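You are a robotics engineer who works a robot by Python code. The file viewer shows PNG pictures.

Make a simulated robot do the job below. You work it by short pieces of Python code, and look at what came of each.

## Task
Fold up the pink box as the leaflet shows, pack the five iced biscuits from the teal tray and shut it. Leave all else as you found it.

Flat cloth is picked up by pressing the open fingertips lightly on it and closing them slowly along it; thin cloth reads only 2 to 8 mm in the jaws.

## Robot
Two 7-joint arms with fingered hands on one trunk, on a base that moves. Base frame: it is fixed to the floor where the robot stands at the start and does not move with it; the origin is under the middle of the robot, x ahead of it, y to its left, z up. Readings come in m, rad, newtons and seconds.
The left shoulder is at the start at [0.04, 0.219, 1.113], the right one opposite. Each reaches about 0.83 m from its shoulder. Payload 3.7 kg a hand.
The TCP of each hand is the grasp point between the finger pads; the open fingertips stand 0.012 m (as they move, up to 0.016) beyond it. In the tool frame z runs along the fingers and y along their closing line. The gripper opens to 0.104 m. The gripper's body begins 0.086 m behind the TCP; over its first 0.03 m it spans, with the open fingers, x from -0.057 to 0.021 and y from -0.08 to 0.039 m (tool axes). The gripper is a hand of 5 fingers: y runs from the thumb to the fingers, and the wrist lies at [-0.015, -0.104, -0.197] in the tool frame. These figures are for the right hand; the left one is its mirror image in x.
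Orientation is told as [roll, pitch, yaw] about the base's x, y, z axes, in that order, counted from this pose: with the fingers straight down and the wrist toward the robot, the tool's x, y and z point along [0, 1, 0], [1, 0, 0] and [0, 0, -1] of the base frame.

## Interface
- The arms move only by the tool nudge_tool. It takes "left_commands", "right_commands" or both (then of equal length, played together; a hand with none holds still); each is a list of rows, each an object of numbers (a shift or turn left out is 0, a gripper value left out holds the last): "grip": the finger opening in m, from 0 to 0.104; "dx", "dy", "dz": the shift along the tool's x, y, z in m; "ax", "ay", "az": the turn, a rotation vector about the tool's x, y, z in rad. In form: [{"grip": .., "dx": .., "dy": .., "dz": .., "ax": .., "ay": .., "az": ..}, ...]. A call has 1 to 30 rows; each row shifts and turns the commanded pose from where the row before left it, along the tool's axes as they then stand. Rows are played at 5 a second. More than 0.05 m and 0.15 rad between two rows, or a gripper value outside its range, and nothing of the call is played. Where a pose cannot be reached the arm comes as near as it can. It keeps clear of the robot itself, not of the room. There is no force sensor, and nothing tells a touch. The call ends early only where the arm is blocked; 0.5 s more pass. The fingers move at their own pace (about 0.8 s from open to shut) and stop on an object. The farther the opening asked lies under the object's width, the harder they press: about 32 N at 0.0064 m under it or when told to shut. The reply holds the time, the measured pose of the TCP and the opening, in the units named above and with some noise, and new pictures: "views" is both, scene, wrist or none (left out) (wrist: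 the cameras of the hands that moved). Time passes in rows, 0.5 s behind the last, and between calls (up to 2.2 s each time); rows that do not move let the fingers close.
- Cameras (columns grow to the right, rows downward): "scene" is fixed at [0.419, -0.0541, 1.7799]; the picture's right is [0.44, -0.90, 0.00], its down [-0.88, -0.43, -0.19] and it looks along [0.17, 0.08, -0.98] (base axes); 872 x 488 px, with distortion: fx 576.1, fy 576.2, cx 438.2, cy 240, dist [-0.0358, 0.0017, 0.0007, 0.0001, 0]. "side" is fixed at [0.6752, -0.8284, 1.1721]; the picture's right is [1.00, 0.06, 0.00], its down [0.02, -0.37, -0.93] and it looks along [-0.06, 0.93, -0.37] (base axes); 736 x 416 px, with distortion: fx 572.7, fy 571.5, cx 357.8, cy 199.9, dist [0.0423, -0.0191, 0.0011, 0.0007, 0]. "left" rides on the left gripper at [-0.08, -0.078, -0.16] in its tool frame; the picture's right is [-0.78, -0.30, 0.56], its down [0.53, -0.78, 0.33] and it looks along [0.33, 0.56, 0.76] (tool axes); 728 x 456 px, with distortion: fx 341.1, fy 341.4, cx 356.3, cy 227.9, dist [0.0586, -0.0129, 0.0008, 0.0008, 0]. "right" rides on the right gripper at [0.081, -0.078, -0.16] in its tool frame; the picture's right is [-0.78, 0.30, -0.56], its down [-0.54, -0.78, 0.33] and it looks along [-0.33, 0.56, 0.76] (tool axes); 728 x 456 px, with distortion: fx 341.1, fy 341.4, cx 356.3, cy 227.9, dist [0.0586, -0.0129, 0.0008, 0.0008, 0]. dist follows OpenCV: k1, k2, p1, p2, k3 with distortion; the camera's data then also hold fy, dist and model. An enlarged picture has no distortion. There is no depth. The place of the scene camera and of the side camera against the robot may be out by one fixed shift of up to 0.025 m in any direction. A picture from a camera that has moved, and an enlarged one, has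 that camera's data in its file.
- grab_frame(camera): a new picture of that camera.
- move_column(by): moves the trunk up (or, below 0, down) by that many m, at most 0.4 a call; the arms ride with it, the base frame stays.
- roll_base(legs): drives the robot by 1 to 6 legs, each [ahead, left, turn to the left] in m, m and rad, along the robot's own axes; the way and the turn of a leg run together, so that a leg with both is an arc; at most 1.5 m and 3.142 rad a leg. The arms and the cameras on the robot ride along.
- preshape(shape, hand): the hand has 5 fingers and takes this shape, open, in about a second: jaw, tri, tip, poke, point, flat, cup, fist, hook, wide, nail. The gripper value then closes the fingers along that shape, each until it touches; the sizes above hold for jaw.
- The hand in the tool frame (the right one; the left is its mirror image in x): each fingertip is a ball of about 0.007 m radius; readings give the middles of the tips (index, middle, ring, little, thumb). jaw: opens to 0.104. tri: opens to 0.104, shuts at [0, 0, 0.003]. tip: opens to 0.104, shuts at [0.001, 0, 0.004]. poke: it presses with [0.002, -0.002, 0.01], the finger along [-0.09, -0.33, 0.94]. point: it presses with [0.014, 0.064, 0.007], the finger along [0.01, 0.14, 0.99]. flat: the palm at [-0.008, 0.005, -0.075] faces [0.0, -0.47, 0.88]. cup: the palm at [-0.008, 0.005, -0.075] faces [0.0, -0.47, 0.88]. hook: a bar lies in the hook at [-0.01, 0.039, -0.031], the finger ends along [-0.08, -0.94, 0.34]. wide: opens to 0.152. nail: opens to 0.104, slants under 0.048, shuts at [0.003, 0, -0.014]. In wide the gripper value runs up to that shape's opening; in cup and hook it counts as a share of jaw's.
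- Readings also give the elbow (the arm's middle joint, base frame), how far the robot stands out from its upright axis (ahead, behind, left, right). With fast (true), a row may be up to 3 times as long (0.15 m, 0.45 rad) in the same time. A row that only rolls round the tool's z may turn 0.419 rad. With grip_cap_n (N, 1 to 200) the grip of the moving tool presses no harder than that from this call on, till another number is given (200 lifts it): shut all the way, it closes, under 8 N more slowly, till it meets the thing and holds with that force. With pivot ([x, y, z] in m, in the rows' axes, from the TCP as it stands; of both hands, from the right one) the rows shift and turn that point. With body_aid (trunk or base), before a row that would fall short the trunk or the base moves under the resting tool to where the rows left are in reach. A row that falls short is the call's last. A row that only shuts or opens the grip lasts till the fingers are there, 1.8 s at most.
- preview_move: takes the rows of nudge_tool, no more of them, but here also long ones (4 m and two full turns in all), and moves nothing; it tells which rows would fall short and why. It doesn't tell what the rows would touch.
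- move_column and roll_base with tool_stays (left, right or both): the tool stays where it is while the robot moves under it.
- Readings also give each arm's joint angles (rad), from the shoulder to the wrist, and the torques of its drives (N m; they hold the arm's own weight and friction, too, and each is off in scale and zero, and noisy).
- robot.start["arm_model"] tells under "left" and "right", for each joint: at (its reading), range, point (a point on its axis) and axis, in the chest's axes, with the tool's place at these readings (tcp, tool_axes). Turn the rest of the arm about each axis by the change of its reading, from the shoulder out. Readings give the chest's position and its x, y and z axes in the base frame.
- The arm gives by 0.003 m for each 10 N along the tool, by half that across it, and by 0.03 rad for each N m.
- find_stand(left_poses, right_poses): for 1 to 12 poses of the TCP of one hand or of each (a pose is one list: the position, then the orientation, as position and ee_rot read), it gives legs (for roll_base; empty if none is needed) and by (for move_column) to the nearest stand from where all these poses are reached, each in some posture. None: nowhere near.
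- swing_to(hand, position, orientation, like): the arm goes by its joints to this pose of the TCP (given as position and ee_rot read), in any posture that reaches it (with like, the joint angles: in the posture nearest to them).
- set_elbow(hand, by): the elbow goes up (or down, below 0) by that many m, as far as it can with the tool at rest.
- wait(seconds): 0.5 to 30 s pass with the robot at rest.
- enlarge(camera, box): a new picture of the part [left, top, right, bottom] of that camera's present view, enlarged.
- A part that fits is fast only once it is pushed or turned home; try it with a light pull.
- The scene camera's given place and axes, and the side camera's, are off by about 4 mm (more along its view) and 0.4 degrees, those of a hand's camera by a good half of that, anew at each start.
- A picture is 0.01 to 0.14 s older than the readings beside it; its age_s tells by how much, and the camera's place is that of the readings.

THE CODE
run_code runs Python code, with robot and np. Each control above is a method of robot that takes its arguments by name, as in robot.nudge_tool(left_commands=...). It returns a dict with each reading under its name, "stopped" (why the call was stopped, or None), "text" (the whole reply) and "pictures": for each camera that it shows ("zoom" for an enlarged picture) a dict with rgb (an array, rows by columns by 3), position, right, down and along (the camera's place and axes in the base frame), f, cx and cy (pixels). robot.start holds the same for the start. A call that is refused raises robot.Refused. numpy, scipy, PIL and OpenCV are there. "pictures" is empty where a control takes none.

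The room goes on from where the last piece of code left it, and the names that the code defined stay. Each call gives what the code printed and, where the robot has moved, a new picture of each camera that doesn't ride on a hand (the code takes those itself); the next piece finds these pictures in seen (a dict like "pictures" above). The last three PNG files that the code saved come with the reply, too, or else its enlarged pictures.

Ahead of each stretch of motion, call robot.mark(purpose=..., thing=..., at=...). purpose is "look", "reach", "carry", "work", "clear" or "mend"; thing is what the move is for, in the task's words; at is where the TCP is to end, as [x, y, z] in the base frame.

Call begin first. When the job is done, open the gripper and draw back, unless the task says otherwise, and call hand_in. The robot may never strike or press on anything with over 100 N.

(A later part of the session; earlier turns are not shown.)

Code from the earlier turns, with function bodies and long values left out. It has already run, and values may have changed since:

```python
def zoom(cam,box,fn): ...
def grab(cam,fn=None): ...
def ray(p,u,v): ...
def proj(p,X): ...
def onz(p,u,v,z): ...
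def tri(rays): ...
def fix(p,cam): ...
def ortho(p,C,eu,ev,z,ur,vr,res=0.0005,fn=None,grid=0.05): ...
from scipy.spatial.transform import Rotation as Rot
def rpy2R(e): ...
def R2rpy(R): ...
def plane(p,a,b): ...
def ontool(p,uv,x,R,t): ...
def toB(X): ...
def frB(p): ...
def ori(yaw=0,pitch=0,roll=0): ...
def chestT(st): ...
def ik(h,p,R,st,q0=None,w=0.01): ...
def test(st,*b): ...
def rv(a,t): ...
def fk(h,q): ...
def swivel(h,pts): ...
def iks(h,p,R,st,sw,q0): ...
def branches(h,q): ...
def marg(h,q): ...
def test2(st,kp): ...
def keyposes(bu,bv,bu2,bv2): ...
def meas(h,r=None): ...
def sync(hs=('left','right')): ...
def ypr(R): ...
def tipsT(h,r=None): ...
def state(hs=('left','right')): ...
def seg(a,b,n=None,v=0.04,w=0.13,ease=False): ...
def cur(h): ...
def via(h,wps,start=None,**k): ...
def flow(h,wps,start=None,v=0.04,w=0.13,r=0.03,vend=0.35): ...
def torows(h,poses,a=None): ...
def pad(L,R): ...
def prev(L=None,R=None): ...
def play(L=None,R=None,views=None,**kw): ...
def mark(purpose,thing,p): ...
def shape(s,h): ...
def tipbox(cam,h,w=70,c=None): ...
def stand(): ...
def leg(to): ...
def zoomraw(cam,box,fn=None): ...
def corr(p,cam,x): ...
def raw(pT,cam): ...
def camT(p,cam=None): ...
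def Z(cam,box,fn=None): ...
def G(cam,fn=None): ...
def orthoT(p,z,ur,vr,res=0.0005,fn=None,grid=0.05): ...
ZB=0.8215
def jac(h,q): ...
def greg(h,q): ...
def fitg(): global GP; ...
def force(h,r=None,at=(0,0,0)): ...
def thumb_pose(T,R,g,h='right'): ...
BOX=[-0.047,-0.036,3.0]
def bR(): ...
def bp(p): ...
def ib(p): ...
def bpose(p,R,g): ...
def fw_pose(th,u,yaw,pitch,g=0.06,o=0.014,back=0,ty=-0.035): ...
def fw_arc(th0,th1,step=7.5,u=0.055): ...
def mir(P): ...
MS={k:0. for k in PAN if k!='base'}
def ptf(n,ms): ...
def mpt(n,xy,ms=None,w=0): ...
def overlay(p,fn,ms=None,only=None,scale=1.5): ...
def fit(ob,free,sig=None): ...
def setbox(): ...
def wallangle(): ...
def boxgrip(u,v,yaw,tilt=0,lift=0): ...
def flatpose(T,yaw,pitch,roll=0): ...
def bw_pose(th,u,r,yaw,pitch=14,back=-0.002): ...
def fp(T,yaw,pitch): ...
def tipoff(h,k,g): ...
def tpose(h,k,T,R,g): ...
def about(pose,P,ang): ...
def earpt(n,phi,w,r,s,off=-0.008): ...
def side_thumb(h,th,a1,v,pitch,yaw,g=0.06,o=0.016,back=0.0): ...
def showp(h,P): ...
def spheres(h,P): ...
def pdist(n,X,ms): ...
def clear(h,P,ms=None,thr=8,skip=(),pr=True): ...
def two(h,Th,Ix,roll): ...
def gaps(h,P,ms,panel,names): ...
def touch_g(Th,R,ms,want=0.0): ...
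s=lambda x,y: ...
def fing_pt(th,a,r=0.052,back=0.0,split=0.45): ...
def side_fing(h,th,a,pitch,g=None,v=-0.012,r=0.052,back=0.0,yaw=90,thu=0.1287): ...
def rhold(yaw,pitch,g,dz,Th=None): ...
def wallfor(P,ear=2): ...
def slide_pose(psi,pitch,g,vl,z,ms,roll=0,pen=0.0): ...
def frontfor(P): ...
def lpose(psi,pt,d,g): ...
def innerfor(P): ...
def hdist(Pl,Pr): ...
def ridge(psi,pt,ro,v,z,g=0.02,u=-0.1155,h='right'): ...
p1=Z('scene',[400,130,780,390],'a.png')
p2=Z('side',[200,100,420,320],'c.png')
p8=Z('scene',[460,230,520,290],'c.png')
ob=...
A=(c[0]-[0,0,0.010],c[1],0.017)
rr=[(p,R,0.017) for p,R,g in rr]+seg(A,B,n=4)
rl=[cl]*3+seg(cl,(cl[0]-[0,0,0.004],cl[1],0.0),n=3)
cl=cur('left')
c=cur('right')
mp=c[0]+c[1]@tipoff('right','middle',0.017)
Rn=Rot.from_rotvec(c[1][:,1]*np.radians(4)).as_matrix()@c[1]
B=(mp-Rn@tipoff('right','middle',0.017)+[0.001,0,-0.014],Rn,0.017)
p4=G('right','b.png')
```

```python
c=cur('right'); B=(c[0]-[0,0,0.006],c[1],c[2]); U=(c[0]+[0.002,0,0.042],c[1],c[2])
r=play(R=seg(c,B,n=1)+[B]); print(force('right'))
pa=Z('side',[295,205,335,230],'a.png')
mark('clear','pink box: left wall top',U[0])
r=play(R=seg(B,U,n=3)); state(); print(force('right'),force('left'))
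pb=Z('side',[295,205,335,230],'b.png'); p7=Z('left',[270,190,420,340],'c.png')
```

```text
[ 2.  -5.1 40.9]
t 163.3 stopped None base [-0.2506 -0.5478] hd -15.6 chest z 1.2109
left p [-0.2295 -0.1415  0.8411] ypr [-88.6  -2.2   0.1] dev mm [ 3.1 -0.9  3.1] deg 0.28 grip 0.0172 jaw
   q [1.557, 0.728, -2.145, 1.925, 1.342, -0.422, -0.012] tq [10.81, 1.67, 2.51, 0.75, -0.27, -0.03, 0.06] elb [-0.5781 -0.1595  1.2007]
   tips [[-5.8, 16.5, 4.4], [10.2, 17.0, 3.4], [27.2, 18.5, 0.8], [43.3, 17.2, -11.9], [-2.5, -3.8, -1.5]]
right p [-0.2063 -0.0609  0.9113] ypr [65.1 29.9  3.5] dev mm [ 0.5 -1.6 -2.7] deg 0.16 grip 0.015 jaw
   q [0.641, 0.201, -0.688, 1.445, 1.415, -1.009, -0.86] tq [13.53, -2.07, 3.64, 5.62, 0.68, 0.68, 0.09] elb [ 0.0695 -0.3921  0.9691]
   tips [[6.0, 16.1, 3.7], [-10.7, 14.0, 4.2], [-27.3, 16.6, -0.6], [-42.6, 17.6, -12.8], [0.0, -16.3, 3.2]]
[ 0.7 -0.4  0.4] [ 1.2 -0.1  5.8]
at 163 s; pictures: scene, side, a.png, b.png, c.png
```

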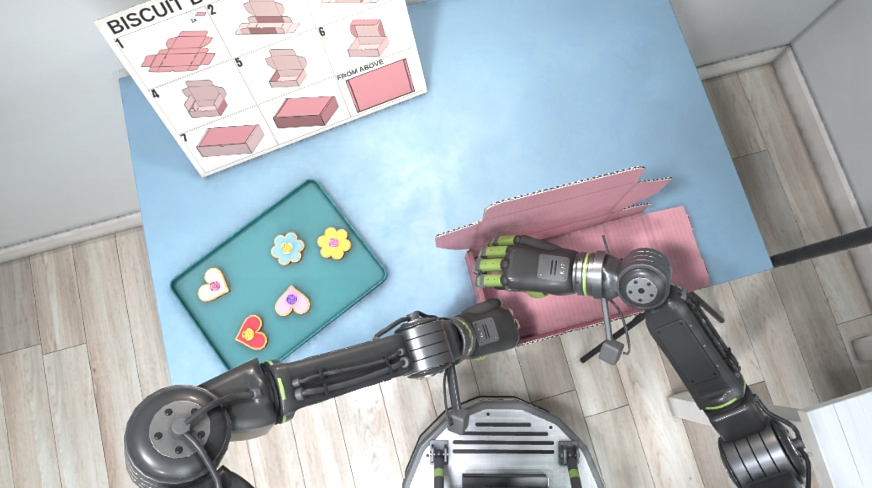

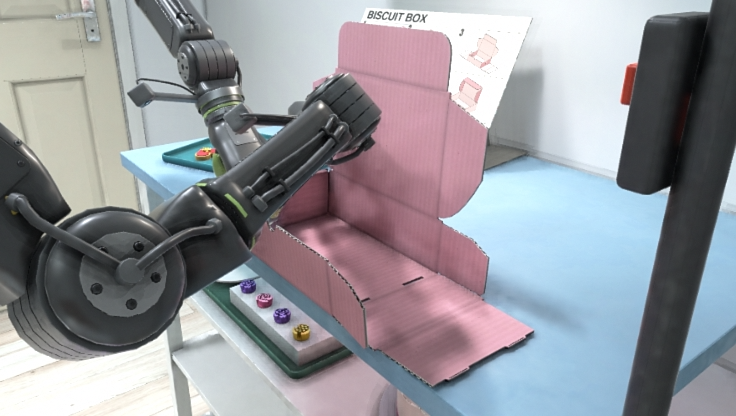

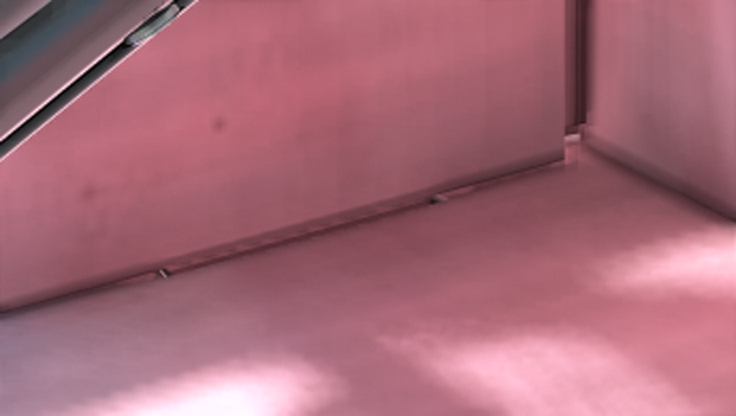

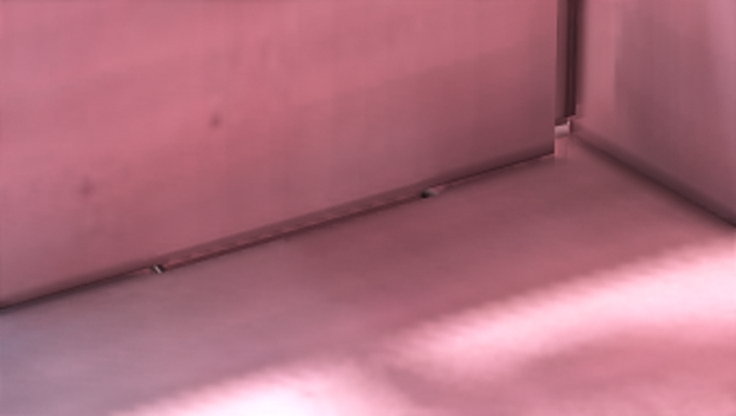

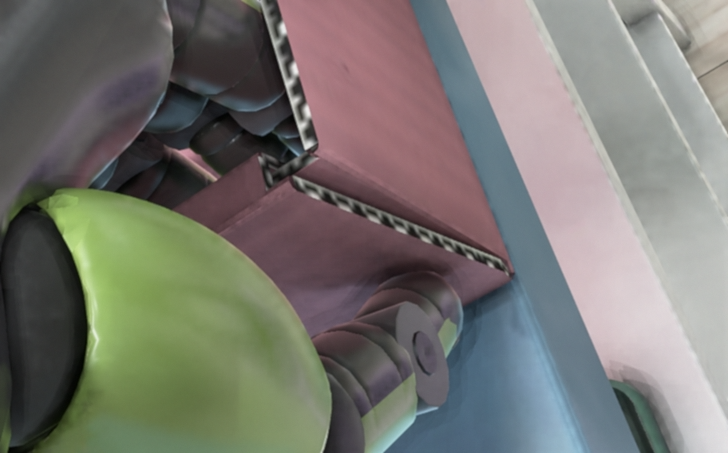

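```python
p1=Z('scene',[400,130,780,390],'a.png'); p2=Z('side',[240,150,560,400],'b.png')
MS.update(spineL=90,innerL=90,earFL=90,earBL=90)
overlay(p2,'c.png',only=['base','front','back','earFR','earBR','sideR','innerR'])
```

```text
at 163 s; pictures: a.png, b.png, c.png
```

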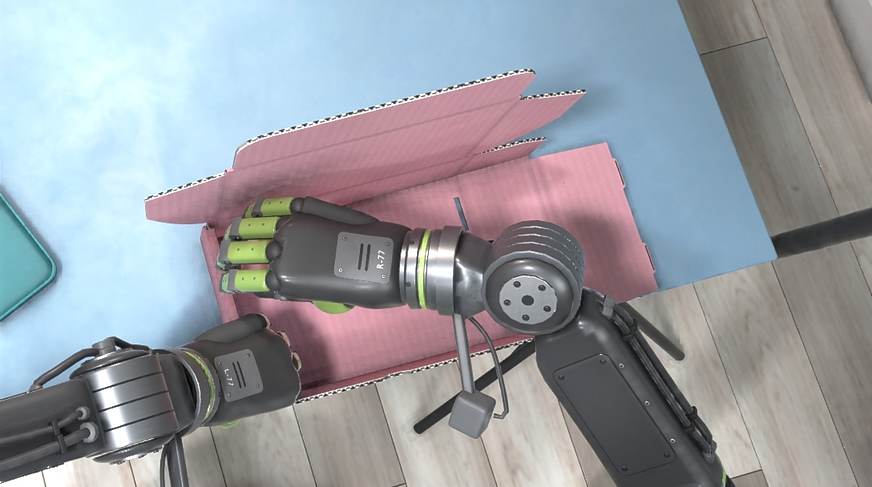

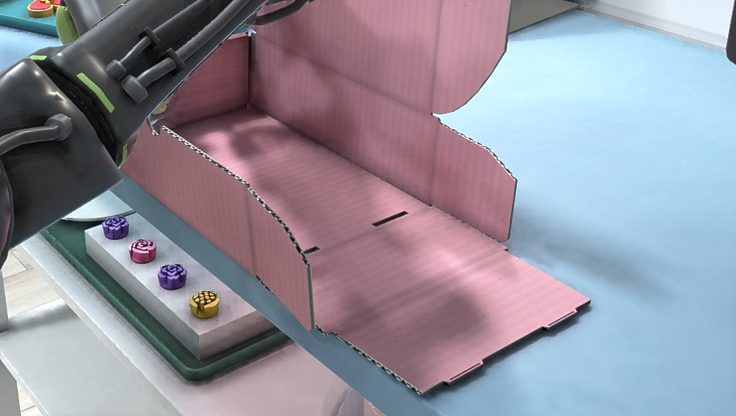

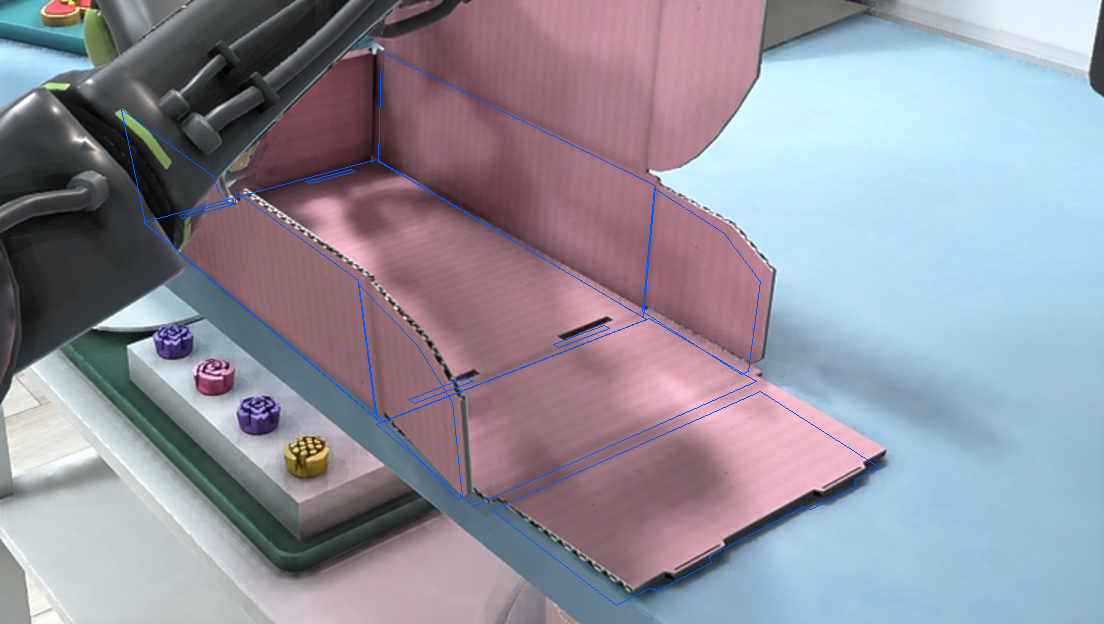

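```python
ob=[(p1,(607,143),'innerR',(263,70.5),1.5),(p1,(585,91),'flapR',(169,267),0),(p1,(146,201),'flapL',(-169,267),0),(p1,(460,212),'base',(114,40),1.5),(p1,(201,236),'sideL',(-120,78),-1.5),
    (p2,(390,218),'base',(114,40),1.5),(p2,(591,298),'innerR',(263,70.5),1.5),(p2,(423,391),'innerR',(263,-70.5),1.5),(p2,(163,128),'front',(11,-145)),(p2,(250,104),'base',(-115,76),1.5),(p2,(515,180),'earBR',(189,127)),(p2,(309,265),'earFR',(189,-127))]
fit(ob,['u','v','z','yaw','ry','front','back','earFR','earBR']); setbox()
MS0=dict(MS); BOX0=list(BOX); cl=cur('left'); pl=ib(meas('left')[0]); Rl=bR().T@cl[1]; plc=ib(cl[0]); print(pl,plc,ypr(Rl))
MS.update(u=-190,v=-55,yaw=-15,z=0,ry=0); setbox()
LT=bpose(plc+[0,0,0.003],Rl,0.0); print(LT[0])
for nm,q in (('innerR',(263,-70.5)),('innerR',(263,70.5)),('base',(120,-76)),('base',(-120,76)),('base',(-120,-76)),('flapL',(-169,211))): print(nm,q,mpt(nm,q))
def earpose(n,phi,psi,pt,ro,r=0.052,z=0.042,g=0.004,gap=0.0,h='right'):
    ms=dict(MS); ms[n]=phi; w=ms['back' if n[3]=='B' else 'front']; R=ori(psi,pt,ro)
    A=earpt(n,phi,w,r,z,0.0); N=(earpt(n,phi,w,r,z,-0.01)-A)/0.01
    for d in np.arange(0.09,-0.01,-0.0005):
        P=bpose(A+N*d,R,g); nm,X,rr_=spheres(h,P); dd=pdist(n,X,ms)-rr_*1e3
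        if dd.min()<=gap*1e3: break
    i=dd.argmin(); Rp,t=ptf(n,ms); loc=(X[i]-t)@Rp*1e3
    return P,ms,(nm[i],round(abs(loc[0])-117),round(abs(loc[1])-76))
for n,K in (('earBR',((0,20,10,25,0.058,0.008),(30,25,10,22,0.055,0),(60,30,10,18,0.05,0),(90,35,10,12,0.05,0),(115,40,10,8,0.05,0),(142,45,10,5,0.05,0))),
            ('earFR',((-5,45,10,0,0.05,0.008),(30,45,10,0,0.05,0),(60,45,10,0,0.05,0),(90,45,10,0,0.055,0),(115,45,10,0,0.055,0),(142,45,10,0,0.055,0)))):
    for phi,psi,pt,ro,r_,gp in K:
        P,ms,info=earpose(n,phi,psi,pt,ro,r_,gap=gp); print(n,phi,info,np.round(ib(P[0])*1e3),end=' '); clear('right',P,ms,thr=10,skip=(n,))
```

```text
{'u': -108.5, 'v': -78.4, 'z': 0.2, 'yaw': -0.8, 'ry': -0.1, 'front': 84.0, 'back': 87.3, 'earFR': -7.1, 'earBR': -0.1} res mm [0.9 1.1 1.2 1.8 2.2 1.  1.6 0.8 1.8 2.4 0.3 0.4]
[-0.1202 -0.0648  0.0196] [-0.1232 -0.064   0.0165] [-87.6  -2.    0. ]
[-0.3256 -0.0849  0.841 ]
innerR (263, -70.5) [ 0.0458 -0.1912  0.823 ]
innerR (263, 70.5) [ 0.0823 -0.055   0.823 ]
base (120, -76) [-0.0938 -0.1595  0.823 ]
base (-120, 76) [-0.2862  0.0495  0.823 ]
base (-120, -76) [-0.3256 -0.0974  0.823 ]
flapL (-169, 211) [-0.3319  0.0684  0.9578]
earBR 0 ('thumb2', 74, 59) [175. 115.  42.]     
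earBR 30 ('thumb1', 74, 51) [174.  66.  44.]     
earBR 60 ('indexTip', 40, 42) [155.  42.  45.]     flapR:index3 5
earBR 90 ('index2', 34, 66) [139.  28.  46.]     flapR:palm 8
earBR 115 ('index2', 44, 66) [123.  20.  46.]     flapR:little3 4
earBR 142 ('ring2', 24, 66) [98. 22. 46.]     back:little2 4, lid:little2 2, flapR:little2 0
earFR -5 ('little1', 65, 65) [ 162. -145.   36.]     
earFR 30 ('middle2', 56, 62) [178. -85.  43.]     
earFR 60 ('index2', 52, 63) [171. -54.  46.]     
earFR 90 ('index1', 65, 55) [143. -26.  49.]     
earFR 115 ('index1', 72, 55) [111. -23.  49.]     
earFR 142 ('indexTip', 65, 39) [ 82. -37.  48.]
at 163 s; pictures: none, as the robot has not moved
```

```python
for lab,g,K in (('open',0.04,((0,10,15,22,0.05,0.008),(25,12,17,20,0.05,0),(50,15,20,16,0.055,0),(75,18,22,10,0.056,0),(100,20,22,5,0.056,0),(122,22,22,0,0.056,0),(142,24,22,0,0.058,0))),):
  for phi,psi,pt,ro,r_,gp in K:
    n='earBR'; ms=dict(MS); ms[n]=phi; R=ori(psi,pt,ro); A=earpt(n,phi,ms['back'],r_,0.040,0.0); N=(earpt(n,phi,ms['back'],r_,0.040,-0.01)-A)/0.01
    for d in np.arange(0.03,-0.01,-0.0005):
        P=tpose('right','index',A+N*d,R,g)
        if min(gaps('right',P,ms,n,['index','middle','ring','little']).values())<=gp*1e3: break
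    print(phi,round(d*1e3),gaps('right',P,ms,n,['index','middle','ring','thumb','palm']),np.round(ib(P[0])*1e3),end=' '); clear('right',P,ms,thr=12,skip=(n,))
```

```text
0 16 {'index': np.float64(8.0), 'middle': np.float64(11.0), 'ring': np.float64(16.0), 'thumb': np.float64(25.8), 'palm': np.float64(46.8)} [176.  68.  35.]     
25 8 {'index': np.float64(-0.0), 'middle': np.float64(9.9), 'ring': np.float64(19.9), 'thumb': np.float64(24.9), 'palm': np.float64(49.5)} [176.  39.  36.]     
50 8 {'index': np.float64(-0.0), 'middle': np.float64(15.0), 'ring': np.float64(29.7), 'thumb': np.float64(23.7), 'palm': np.float64(53.1)} [170.  16.  36.]     
75 8 {'index': np.float64(-0.0), 'middle': np.float64(16.8), 'ring': np.float64(33.2), 'thumb': np.float64(28.5), 'palm': np.float64(55.1)} [153.   2.  36.]     
100 9 {'index': np.float64(-0.1), 'middle': np.float64(14.6), 'ring': np.float64(29.2), 'thumb': np.float64(36.8), 'palm': np.float64(56.7)} [130.  -2.  37.]     
122 10 {'index': np.float64(-0.2), 'middle': np.float64(9.8), 'ring': np.float64(20.2), 'thumb': np.float64(46.4), 'palm': np.float64(58.2)} [112.   2.  37.]     
142 10 {'index': np.float64(-0.3), 'middle': np.float64(3.8), 'ring': np.float64(9.0), 'thumb': np.float64(51.7), 'palm': np.float64(58.2)} [94. 12. 37.]
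at 163 s; pictures: none, as the robot has not moved
```

```python
def backear(phi,psi,pt,ro,r_,gp,g=0.04):
    n='earBR'; ms=dict(MS); ms[n]=phi; R=ori(psi,pt,ro); A=earpt(n,phi,ms['back'],r_,0.040,0.0); N=(earpt(n,phi,ms['back'],r_,0.040,-0.01)-A)/0.01
    for d in np.arange(0.03,-0.01,-0.0005):
        P=tpose('right','index',A+N*d,R,g)
        if min(gaps('right',P,ms,n,['index','middle','ring','little']).values())<=gp*1e3: break
    return P
cl=cur('left'); L0=(cl[0]+[0,0,0.003],cl[1],0.0)
LT=bpose([plc[0],plc[1],0.0195],Rl,0.0); LP=bpose([plc[0],plc[1],0.003],Rl,0.0)
rl=[cl]*2+[L0]+seg(L0,LT,n=9,ease=True)+seg(LT,LP,n=2)
PRE=bpose([0.222,0.066,0.045],ori(10,15,20),0.04)
c=cur('right')
W1=(np.array([-0.13,-0.085,0.935]),ori(45,24,5),0.022); W2=(np.array([0.0,-0.085,0.925]),ori(15,18,15),0.034)
rr=flow('right',[W1,W2,PRE],v=0.035,r=0.025); print(len(rl),len(rr))
for i,P in enumerate(rr):
    f=min(1,max(0,(i-2)/9)); f=f*f*(3-2*f); ms=dict(MS)
    for k in ('u','v','yaw'): ms[k]=MS0[k]+(MS[k]-MS0[k])*f
    print(i,hdist(rl[min(i,len(rl)-1)],P)[0],end=''); clear('right',P,ms,thr=20)
prev(L=rl,R=rr)
```

```text
14 11
0 15    lid:little1 16
1 22    
2 42    
3 73    
4 110    
5 152    
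6 196    
7 235    
8 268    earBR:middleTip 15
9 278    earBR:indexTip 5
10 284    earBR:indexTip 17
every row is in reach
left fingertips at the last pose, as now bent (base frame): [[0.438, -0.027, 0.821], [0.453, -0.02, 0.821], [0.468, -0.013, 0.824], [0.482, -0.005, 0.837], [0.432, -0.008, 0.828]]
right fingertips at the last pose, as now bent (base frame): [[0.715, -0.248, 0.866], [0.722, -0.262, 0.86], [0.733, -0.275, 0.858], [0.743, -0.291, 0.864], [0.691, -0.269, 0.857]]
at 163 s; pictures: scene, side
```

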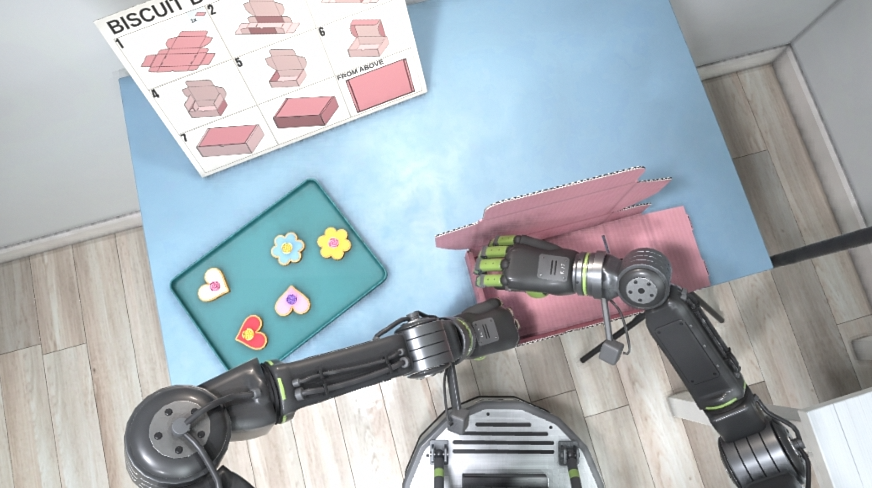

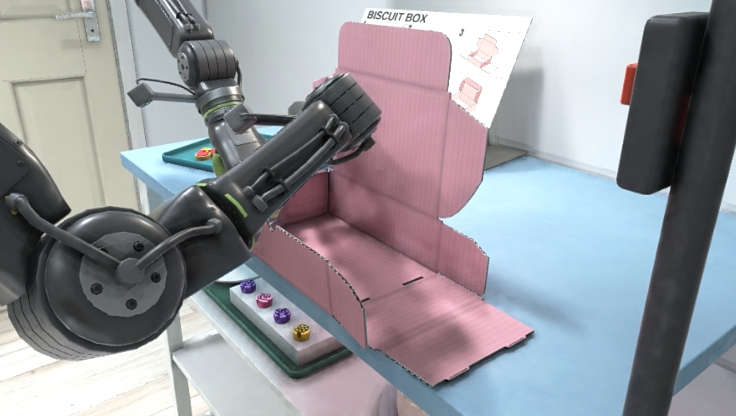

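```python
PRE=bpose([0.228,0.064,0.045],ori(10,15,20),0.04)
W2=(np.array([0.03,-0.10,0.92]),ori(10,18,15),0.034)
rr=flow('right',[W1,W2,PRE],v=0.03,r=0.025); print(len(rr))
mark('carry','pink box: draw it left, clear of the lamp, for the right side',LT[0])
r=play(L=rl,R=rr,grip_cap_n=30); state(); print(force('right'),force('left'))
p1=Z('scene',[340,130,720,390],'a.png'); p2=Z('side',[200,100,560,400],'b.png'); p4=G('right','c.png')
```

```text
12
t 167.2 stopped None base [-0.2505 -0.5479] hd -15.6 chest z 1.21
left p [-0.3209 -0.0884  0.8391] ypr [-103.    -1.1    0.4] dev mm [ 4.7 -3.6 14.6] deg 1.08 grip 0.0137 jaw
   q [1.435, 0.932, -1.955, 1.681, 2.059, -0.7, -1.141] tq [3.82, 1.01, -2.97, -2.0, -2.09, 0.74, -0.28] elb [-0.631  -0.1939  1.175 ]
   tips [[-2.6, 14.4, 2.7], [12.5, 13.5, 3.5], [27.2, 11.8, -1.7], [42.9, 11.0, -13.0], [-2.3, -4.2, -0.1]]
right p [ 0.05  -0.052  0.866] ypr [-4.9 15.  19.9] dev mm [ 3.2  0.2 -0.5] deg 0.11 grip 0.0383 jaw
   q [0.342, 0.436, -0.332, 1.7, 0.611, -0.925, 0.34] tq [11.8, 2.66, 3.33, 6.06, 0.07, 0.89, 0.04] elb [ 0.1235 -0.4915  0.9457]
   tips [[5.0, 26.5, 4.2], [-10.8, 26.9, 4.0], [-28.6, 28.5, 1.0], [-43.4, 30.1, -11.8], [0.2, -26.7, 3.4]]
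[ 0.3  0.1 -0.1] [-3.  -5.  30.5]
at 167 s; pictures: scene, side, a.png, b.png, c.png
```

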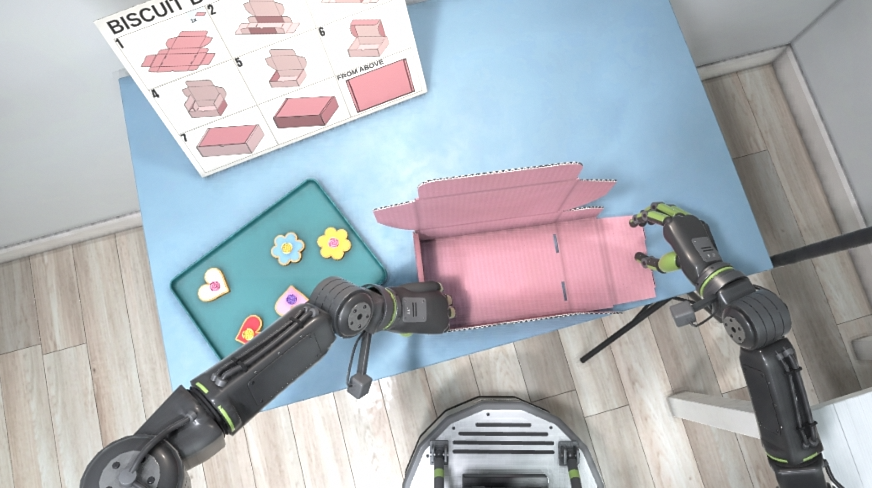

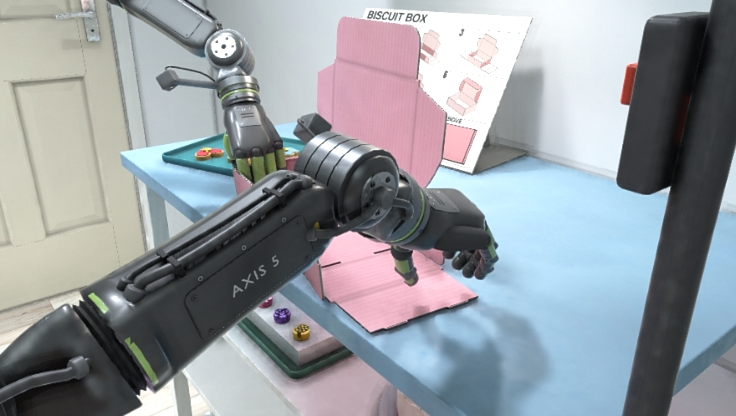

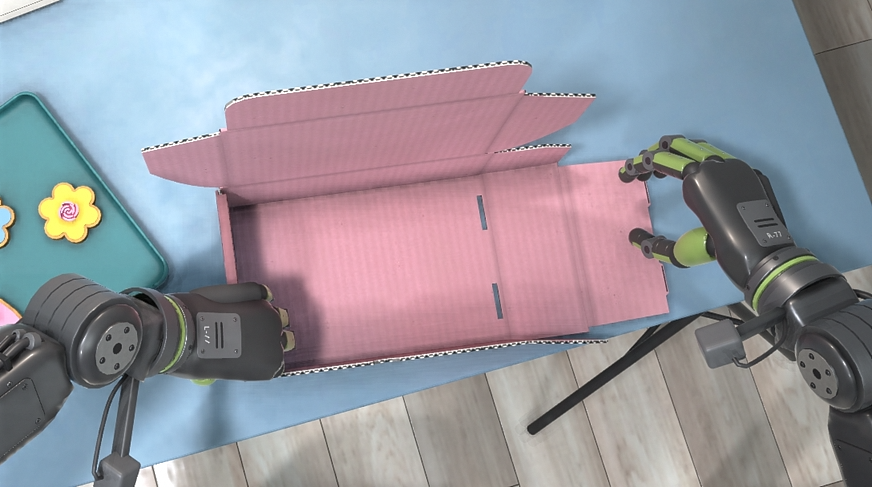

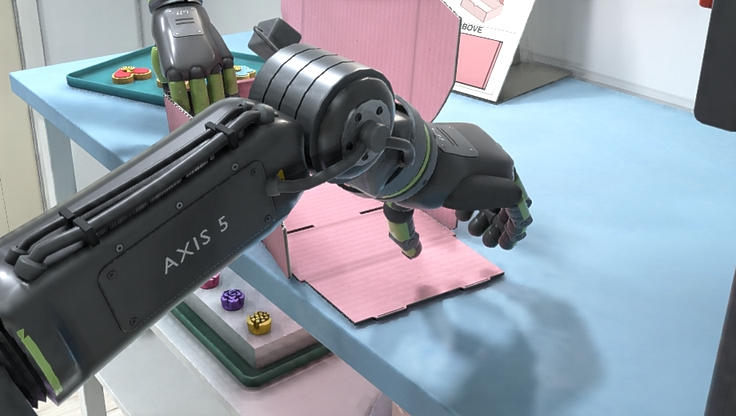

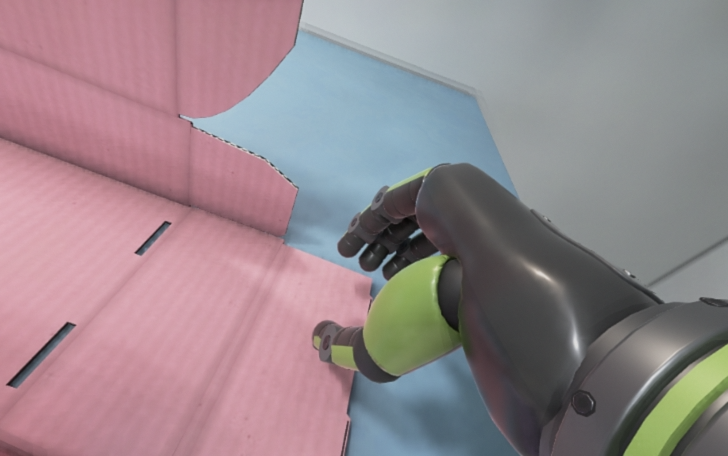

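```python
ob=[(p1,(668,312),'innerR',(263,-70.5),1.5),(p1,(595,97),'flapR',(169,267),0),(p1,(143,151),'flapL',(-169,267),0),(p1,(482,212),'base',(114,40),1.5),(p1,(498,301),'base',(114,-40),1.5),(p1,(221,191),'back',(-117.5,145)),
    (p4,(153,238),'base',(114,40),1.5),(p4,(42,354),'base',(114,-40),1.5),(p2,(504,272),'innerR',(263,70.5),1.5),(p2,(356,323),'innerR',(263,-70.5),1.5),(p4,(297,188),'earBR',(189,127)),(p1,(606,342),'earFR',(189,-127))]
fit(ob,['u','v','yaw','back','earFR','earBR']); setbox()
print(mpt('innerR',(263,-70.5)),mpt('base',(120,-76)))
print(np.round([ib(t) for t in tipsT('left')],4), ypr(bR().T@meas('left')[1]))
print([onz(p1,*q,ZB) for q in ((660,322),(400,396),(200,455))])
```

```text
{'u': -192.4, 'v': -41.5, 'yaw': -7.7, 'back': 87.3, 'earFR': -6.9, 'earBR': -2.3} res mm [1.  2.  2.4 0.6 0.8 3.2 1.3 1.2 1.9 1.  0.7 1.5]
[ 0.0588 -0.1467  0.823 ] [-0.0837 -0.133   0.823 ]
[[-0.107  -0.0677  0.0146]
 [-0.1065 -0.0525  0.0139]
 [-0.1068 -0.0378  0.0193]
 [-0.1059 -0.0222  0.0307]
 [-0.1255 -0.0657  0.0178]] [-95.3  -1.1   0.4]
[array([ 0.0494, -0.1526,  0.8215]), array([-0.1919, -0.1542,  0.8215]), array([-0.3738, -0.1571,  0.8215])]
at 167 s; pictures: none, as the robot has not moved
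```

```python
piv=bp([-0.116,-0.060,0])
H0=backear(-2,10,15,22,0.042,0.007); clear('right',H0,MS,thr=12)
def rotP(P,deg,c):
    Q=Rot.from_euler('z',deg,degrees=True).as_matrix(); c=np.array([c[0],c[1],0]); return (c+Q@(P[0]-c),Q@P[1],P[2])
H1=backear(4,10,15,22,0.042,0.0)
Hm=(H0[0]+bR()@np.array([0.03,0.002,0.003]),H0[1],H0[2])
rr=flow('right',[Hm,H0],v=0.025,r=0.01); rr+=[rotP(H1,d,piv) for d in (-0.5,-2.5,-4.8,-6.6,-7.4)]
cl=cur('left'); LU=(cl[0]+[0,0,0.0135],cl[1],0.0)
rl=seg(cl,LU,n=2); rl+=[LU]*(len(rr)-2+1)+seg(LU,(cl[0]+[0,0,0.002],cl[1],0.0),n=2)
for P in rr[:4]: clear('right',P,MS,thr=10)
mark('carry','pink box: turn it so the right panel overhangs the edge',rr[-1][0])
r=play(L=rl,R=rr); state(); print(force('right'),force('left'))
p1=Z('scene',[340,130,720,390],'a.png'); p2=Z('side',[200,100,560,400],'b.png'); p4=G('right','c.png')
```

```text
    earBR:indexTip 7
    
    earBR:indexTip 9
    earBR:indexTip 6
    earBR:indexTip 7
t 170.8 stopped None base [-0.2505 -0.5479] hd -15.6 chest z 1.2088
left p [-0.3238 -0.087   0.839 ] ypr [-102.7   -1.4   -0.1] dev mm [ 1.8 -2.1 12.5] deg 0.58 grip 0.0133 jaw
   q [1.429, 0.937, -1.943, 1.676, 2.059, -0.716, -1.136] tq [4.69, 0.17, -1.2, -0.57, -1.41, 0.91, -0.4] elb [-0.631  -0.1907  1.1778]
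   tips [[-2.6, 14.4, 2.7], [11.6, 12.3, 2.8], [27.8, 10.4, -1.2], [41.7, 10.1, -12.3], [-4.0, -3.8, -1.4]]
right p [-0.0083 -0.0487  0.8549] ypr [-5.1 15.2 21.9] dev mm [ 1.8 -2.2 -2.6] deg 0.23 grip 0.0384 jaw
   q [0.312, 0.319, -0.379, 1.723, 0.466, -0.92, 0.424] tq [10.79, 1.59, 3.03, 6.7, 0.08, 1.01, 0.03] elb [ 0.0882 -0.4895  0.9283]
   tips [[5.0, 26.5, 4.2], [-10.8, 26.9, 4.0], [-28.6, 28.5, 1.0], [-43.4, 30.1, -11.8], [0.2, -26.7, 3.4]]
[-0.3  1.4 -1.4] [-5.2 -4.1 27. ]
at 171 s; pictures: scene, side, a.png, b.png, c.png
```

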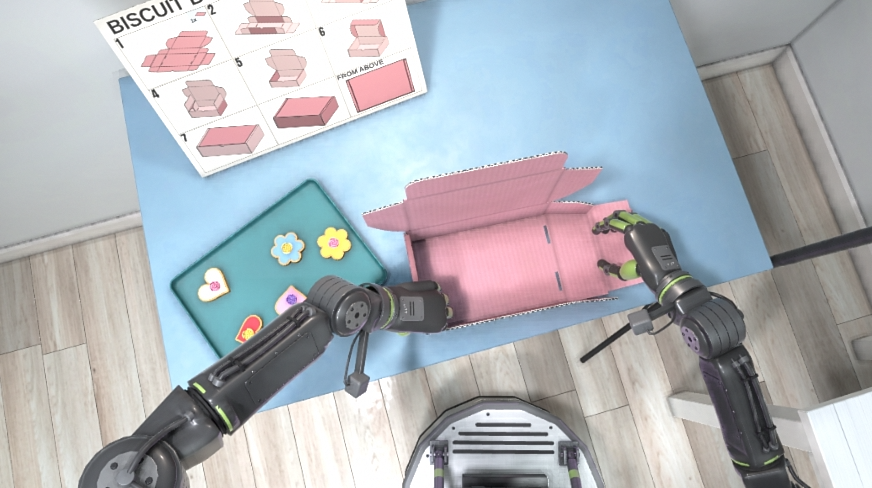

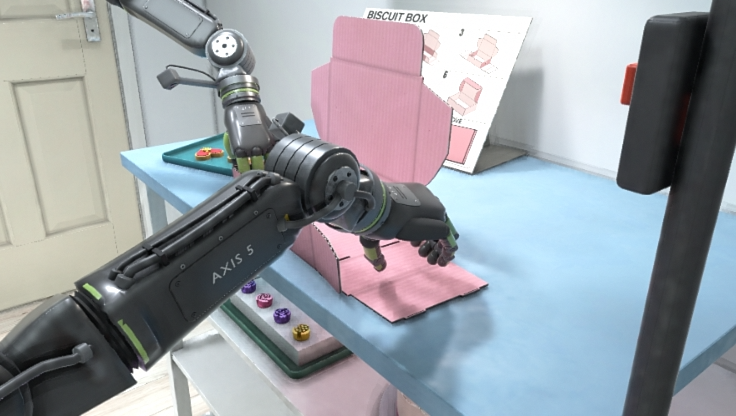

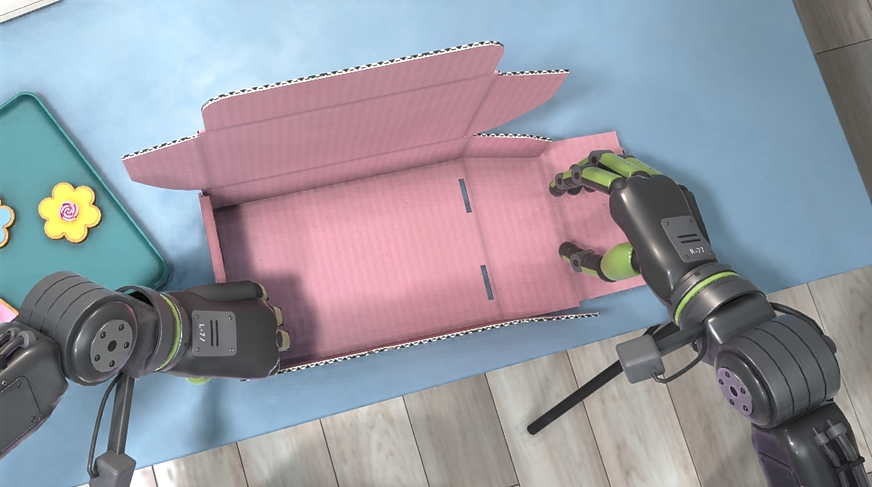

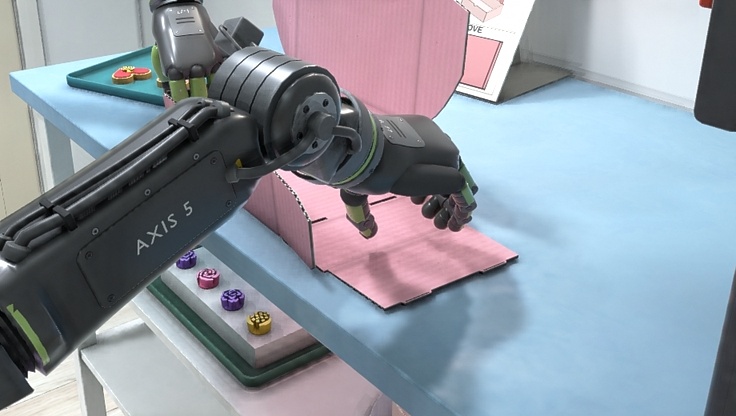

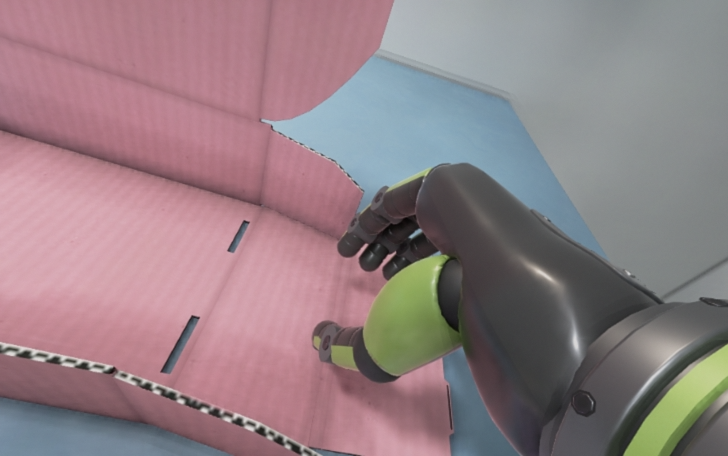

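```python
MS.update(yaw=-3,v=-30,earBR=15)
ob=[(p1,(614,131),'innerR',(263,70.5),1.5),(p1,(569,71),'flapR',(169,267),0),(p1,(122,158),'flapL',(-169,267),0),(p1,(465,195),'base',(114,40),1.5),(p1,(487,282),'base',(114,-40),1.5),(p1,(204,193),'back',(-117.5,145)),
    (p4,(239,236),'base',(114,40),1.5),(p4,(180,344),'base',(114,-40),1.5),(p2,(518,255),'innerR',(263,70.5),1.5),(p2,(385,308),'innerR',(263,-70.5),1.5),(p4,(363,192),'earBR',(189,127)),(p1,(598,314),'earFR',(189,-127)),(p4,(116,373),'front',(117.5,-145))]
fit(ob,['u','v','yaw','back','front','earFR','earBR']); setbox()
print(mpt('innerR',(263,-70.5)),mpt('base',(120,-76)))
print(np.round([ib(t) for t in tipsT('left')],4), ypr(bR().T@meas('left')[1]))
print(np.round([ib(t) for t in tipsT('right')],4))
```

```text
{'u': -200.0, 'v': -32.0, 'yaw': -3.3, 'back': 86.8, 'front': 85.9, 'earFR': -7.7, 'earBR': 11.7} res mm [1.5 1.8 2.5 1.1 0.4 2.8 1.6 0.8 2.1 1.9 0.7 1.3 3. ]
[ 0.0586 -0.1175  0.823 ] [-0.0845 -0.1148  0.823 ]
[[-0.1068 -0.0669  0.0144]
 [-0.1065 -0.0525  0.0144]
 [-0.1056 -0.0362  0.0184]
 [-0.1034 -0.0225  0.0295]
 [-0.1248 -0.0653  0.019 ]] [-99.5  -1.4  -0.1]
[[ 0.1896  0.0211  0.038 ]
 [ 0.2044  0.021   0.0323]
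 [ 0.2221  0.0212  0.0288]
 [ 0.2406  0.0188  0.0351]
 [ 0.1875 -0.0304  0.0239]]
at 171 s; pictures: none, as the robot has not moved
```

```python
H0=backear(12,8,16,24,0.034,0.006); H1=backear(16,8,16,24,0.034,0.0)
c=cur('right')
Ha=(c[0]+bR()@np.array([0.022,0.02,0.004]),c[1],0.04); Hb=(H0[0]+bR()@np.array([0.052,0.0,0.004]),H0[1],0.04)
ra=flow('right',[Ha,Hb,H0],v=0.025,r=0.008)
for P in ra: print(np.round(ib(P[0])*1e3),end=''); clear('right',P,MS,thr=12)
B0=np.array(BOX); B1=np.array([-0.215,-0.070,-11.0])
def carry(P,f,rot=True):
    b=B0+(B1-B0)*f; Q=Rot.from_euler('z',b[2]-B0[2],degrees=True).as_matrix()
    return (np.array([b[0],b[1],0])+Q@(P[0]-np.array([B0[0],B0[1],0])),Q@P[1] if rot else P[1],P[2])
fs=[0.04,0.16,0.36,0.6,0.8,0.94,1.0]
cl=cur('left'); LU=(cl[0]+[0,0,0.0125],cl[1],0.0)
rl=[cl]*(len(ra)-2)+seg(cl,LU,n=2)+[carry(LU,f,False) for f in fs]; LE=rl[-1]; rl+=[LE]+seg(LE,(LE[0]-[0,0,0.0135],LE[1],0.0),n=2)
rr=ra+[carry(H1,f) for f in fs]
prev(L=rl,R=rr)
```

```text
[200.   5.  38.]    
[212.  22.  40.]    
[213.  43.  40.]    
[204.  59.  39.]    
[184.  59.  37.]    earBR:indexTip 10
[170.  59.  36.]    earBR:indexTip 8
[161.  59.  35.]    earBR:indexTip 6
every row is in reach
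left fingertips at the last pose, as now bent (base frame): [[0.41, -0.022, 0.823], [0.422, -0.013, 0.823], [0.436, -0.004, 0.827], [0.448, 0.003, 0.839], [0.401, -0.007, 0.828]]
right fingertips at the last pose, as now bent (base frame): [[0.663, -0.176, 0.86], [0.672, -0.188, 0.853], [0.683, -0.202, 0.849], [0.693, -0.218, 0.855], [0.621, -0.208, 0.845]]
at 171 s; pictures: scene, side
```

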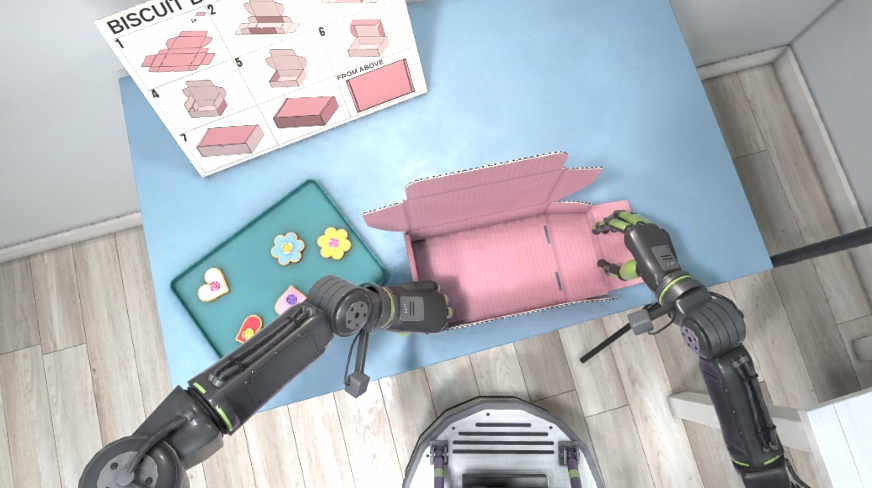

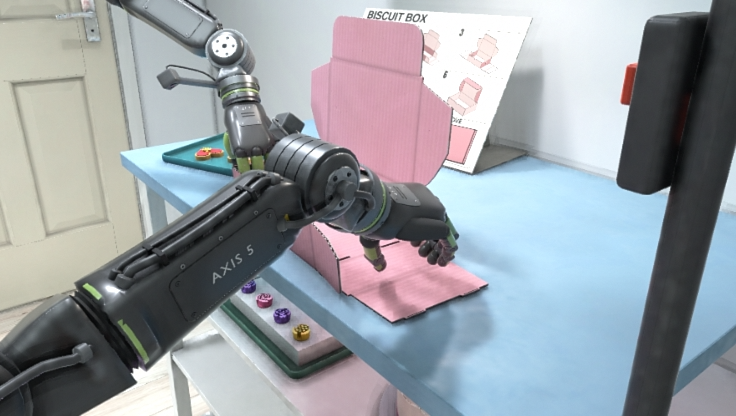

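```python
mark('mend','pink box: bring the right panel over the table edge',rr[-1][0])
r=play(L=rl,R=rr,grip_cap_n=7); state(); print(force('right'),force('left'))
p1=Z('scene',[340,130,720,390],'a.png'); p2=Z('side',[200,100,560,400],'b.png'); p4=G('right','c.png')
```

```text
t 174.7 stopped None base [-0.2505 -0.5479] hd -15.6 chest z 1.2152
left p [-0.3438 -0.1069  0.8325] ypr [-102.6   -1.8   -0.1] dev mm [ 2.7 -1.5  7. ] deg 0.23 grip 0.0116 jaw
   q [1.41, 1.011, -1.962, 1.758, 2.002, -0.682, -1.121] tq [6.63, 0.47, 1.13, -0.12, -0.7, 0.53, -0.3] elb [-0.6518 -0.2057  1.1781]
   tips [[-6.1, 10.6, 3.1], [11.4, 10.5, 2.7], [27.5, 9.4, -0.5], [43.2, 15.1, -13.3], [-2.8, -10.3, 2.3]]
right p [-0.0464 -0.0514  0.8532] ypr [-3.1 15.8 24. ] dev mm [ 2.1 -0.5 -4. ] deg 0.15 grip 0.0385 jaw
   q [0.283, 0.269, -0.412, 1.735, 0.435, -0.894, 0.44] tq [11.14, 0.02, 2.44, 6.66, 0.11, 0.96, 0.01] elb [ 0.0701 -0.4915  0.9242]
   tips [[5.0, 26.5, 4.2], [-10.8, 26.9, 4.0], [-28.6, 28.5, 1.0], [-43.4, 30.1, -11.8], [0.2, -26.7, 3.4]]
[ 0.1  0.8 -0.8] [-3.  -2.4 17.7]
at 175 s; pictures: scene, side, a.png, b.png, c.png
```

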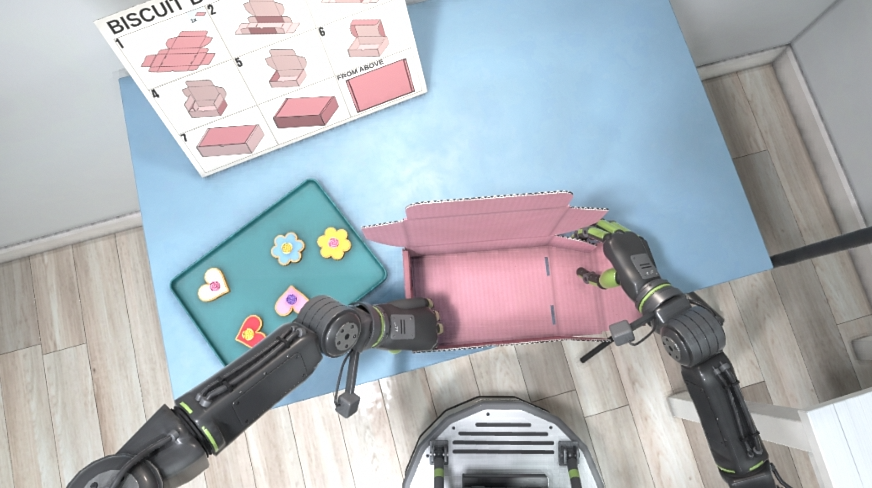

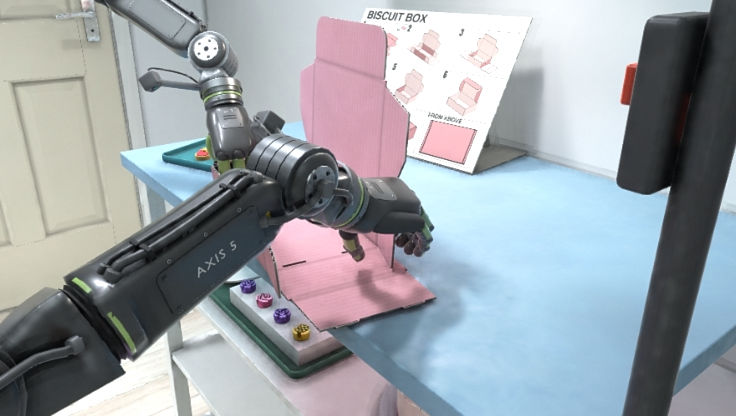

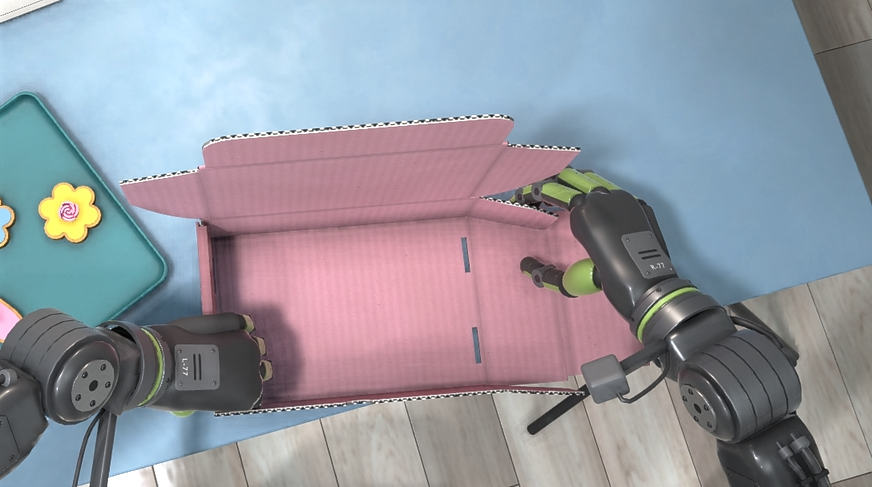

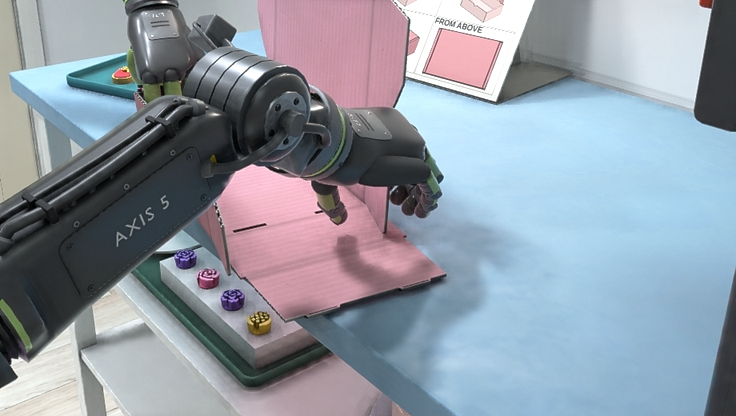

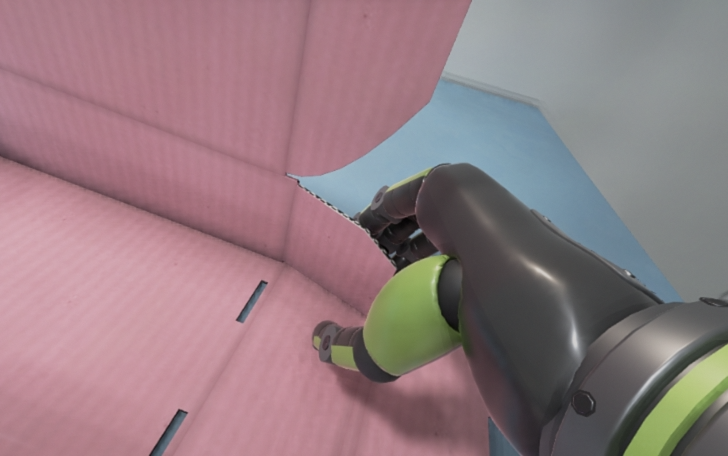

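```python
MS.update(u=-215,yaw=-11,v=-70,earBR=15)
ob=[(p1,(580,149),'flapR',(169,267),0),(p1,(121,184),'flapL',(-169,267),0),(p1,(465,254),'base',(114,40),1.5),(p1,(477,345),'base',(114,-40),1.5),(p1,(201,222),'back',(-117.5,145)),(p1,(217,414),'front',(-117.5,-145)),
    (p4,(251,301),'base',(114,40),1.5),(p2,(446,274),'innerR',(263,70.5),1.5),(p2,(285,319),'innerR',(263,-70.5),1.5),(p1,(557,213),'earBR',(189,127)),(p1,(583,393),'earFR',(189,-127))]
fit(ob,['u','v','yaw','back','front','earFR','earBR']); setbox()
print(mpt('innerR',(263,-70.5)),mpt('base',(120,-76)))
print(np.round([ib(t) for t in tipsT('left')],4)); print(np.round([ib(t) for t in tipsT('right')],4))
KB=((28,11,17,21,0.046,0),(50,15,20,16,0.054,0),(75,18,22,10,0.056,0),(100,20,22,5,0.056,0),(122,22,22,0,0.056,0),(143,24,22,0,0.058,0))
WB=[backear(*k) for k in KB]
KF=((-7,45,10,0,0.05,0.010),(20,45,10,0,0.05,0),(45,45,10,0,0.05,0),(70,45,10,0,0.05,0),(95,45,10,0,0.05,0),(120,45,10,0,0.05,0),(143,45,10,0,0.052,0))
WFr=[earpose('earFR',phi,psi,pt,ro,r_,gap=gp) for phi,psi,pt,ro,r_,gp in KF]
for P,ms_,info in WFr: ms_['earBR']=77; print(info,np.round(ib(P[0])*1e3),end=''); clear('right',P,ms_,thr=12)
```

```text
{'u': -219.7, 'v': -69.0, 'yaw': -10.4, 'back': 86.9, 'front': 85.9, 'earFR': -7.7, 'earBR': 12.7} res mm [1.1 2.4 1.  0.8 2.3 2.1 0.8 2.  2.7 1.  0.7]
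[ 0.0263 -0.1858  0.823 ] [-0.1154 -0.1654  0.823 ]
[[-0.105  -0.0662  0.0076]
 [-0.1044 -0.0487  0.008 ]
 [-0.1048 -0.0326  0.0112]
 [-0.0981 -0.0171  0.0238]
 [-0.1257 -0.0621  0.009 ]]
[[0.1607 0.0746 0.0367]
 [0.1751 0.0768 0.0305]
 [0.1924 0.0797 0.0263]
 [0.2112 0.0802 0.0319]
 [0.166  0.0235 0.0221]]
('little1', 63, 66) [ 159. -146.   39.]    earFR:little1 10
('ring1', 67, 57) [177. -97.  42.]    earFR:ring1 -0
('index2', 45, 64) [175. -66.  44.]    earFR:index2 -0
('index2', 55, 64) [164. -43.  46.]    earFR:index2 -0
('index1', 61, 56) [138. -27.  47.]    earFR:index1 -0, earBR:ring1 6
('index1', 67, 56) [108. -26.  47.]    earFR:index1 -0, earBR:littleTip -3
('thumb2', 29, 63) [ 83. -37.  46.]    front:thumb2 11, earFR:thumb2 -0
at 175 s; pictures: none, as the robot has not moved
```

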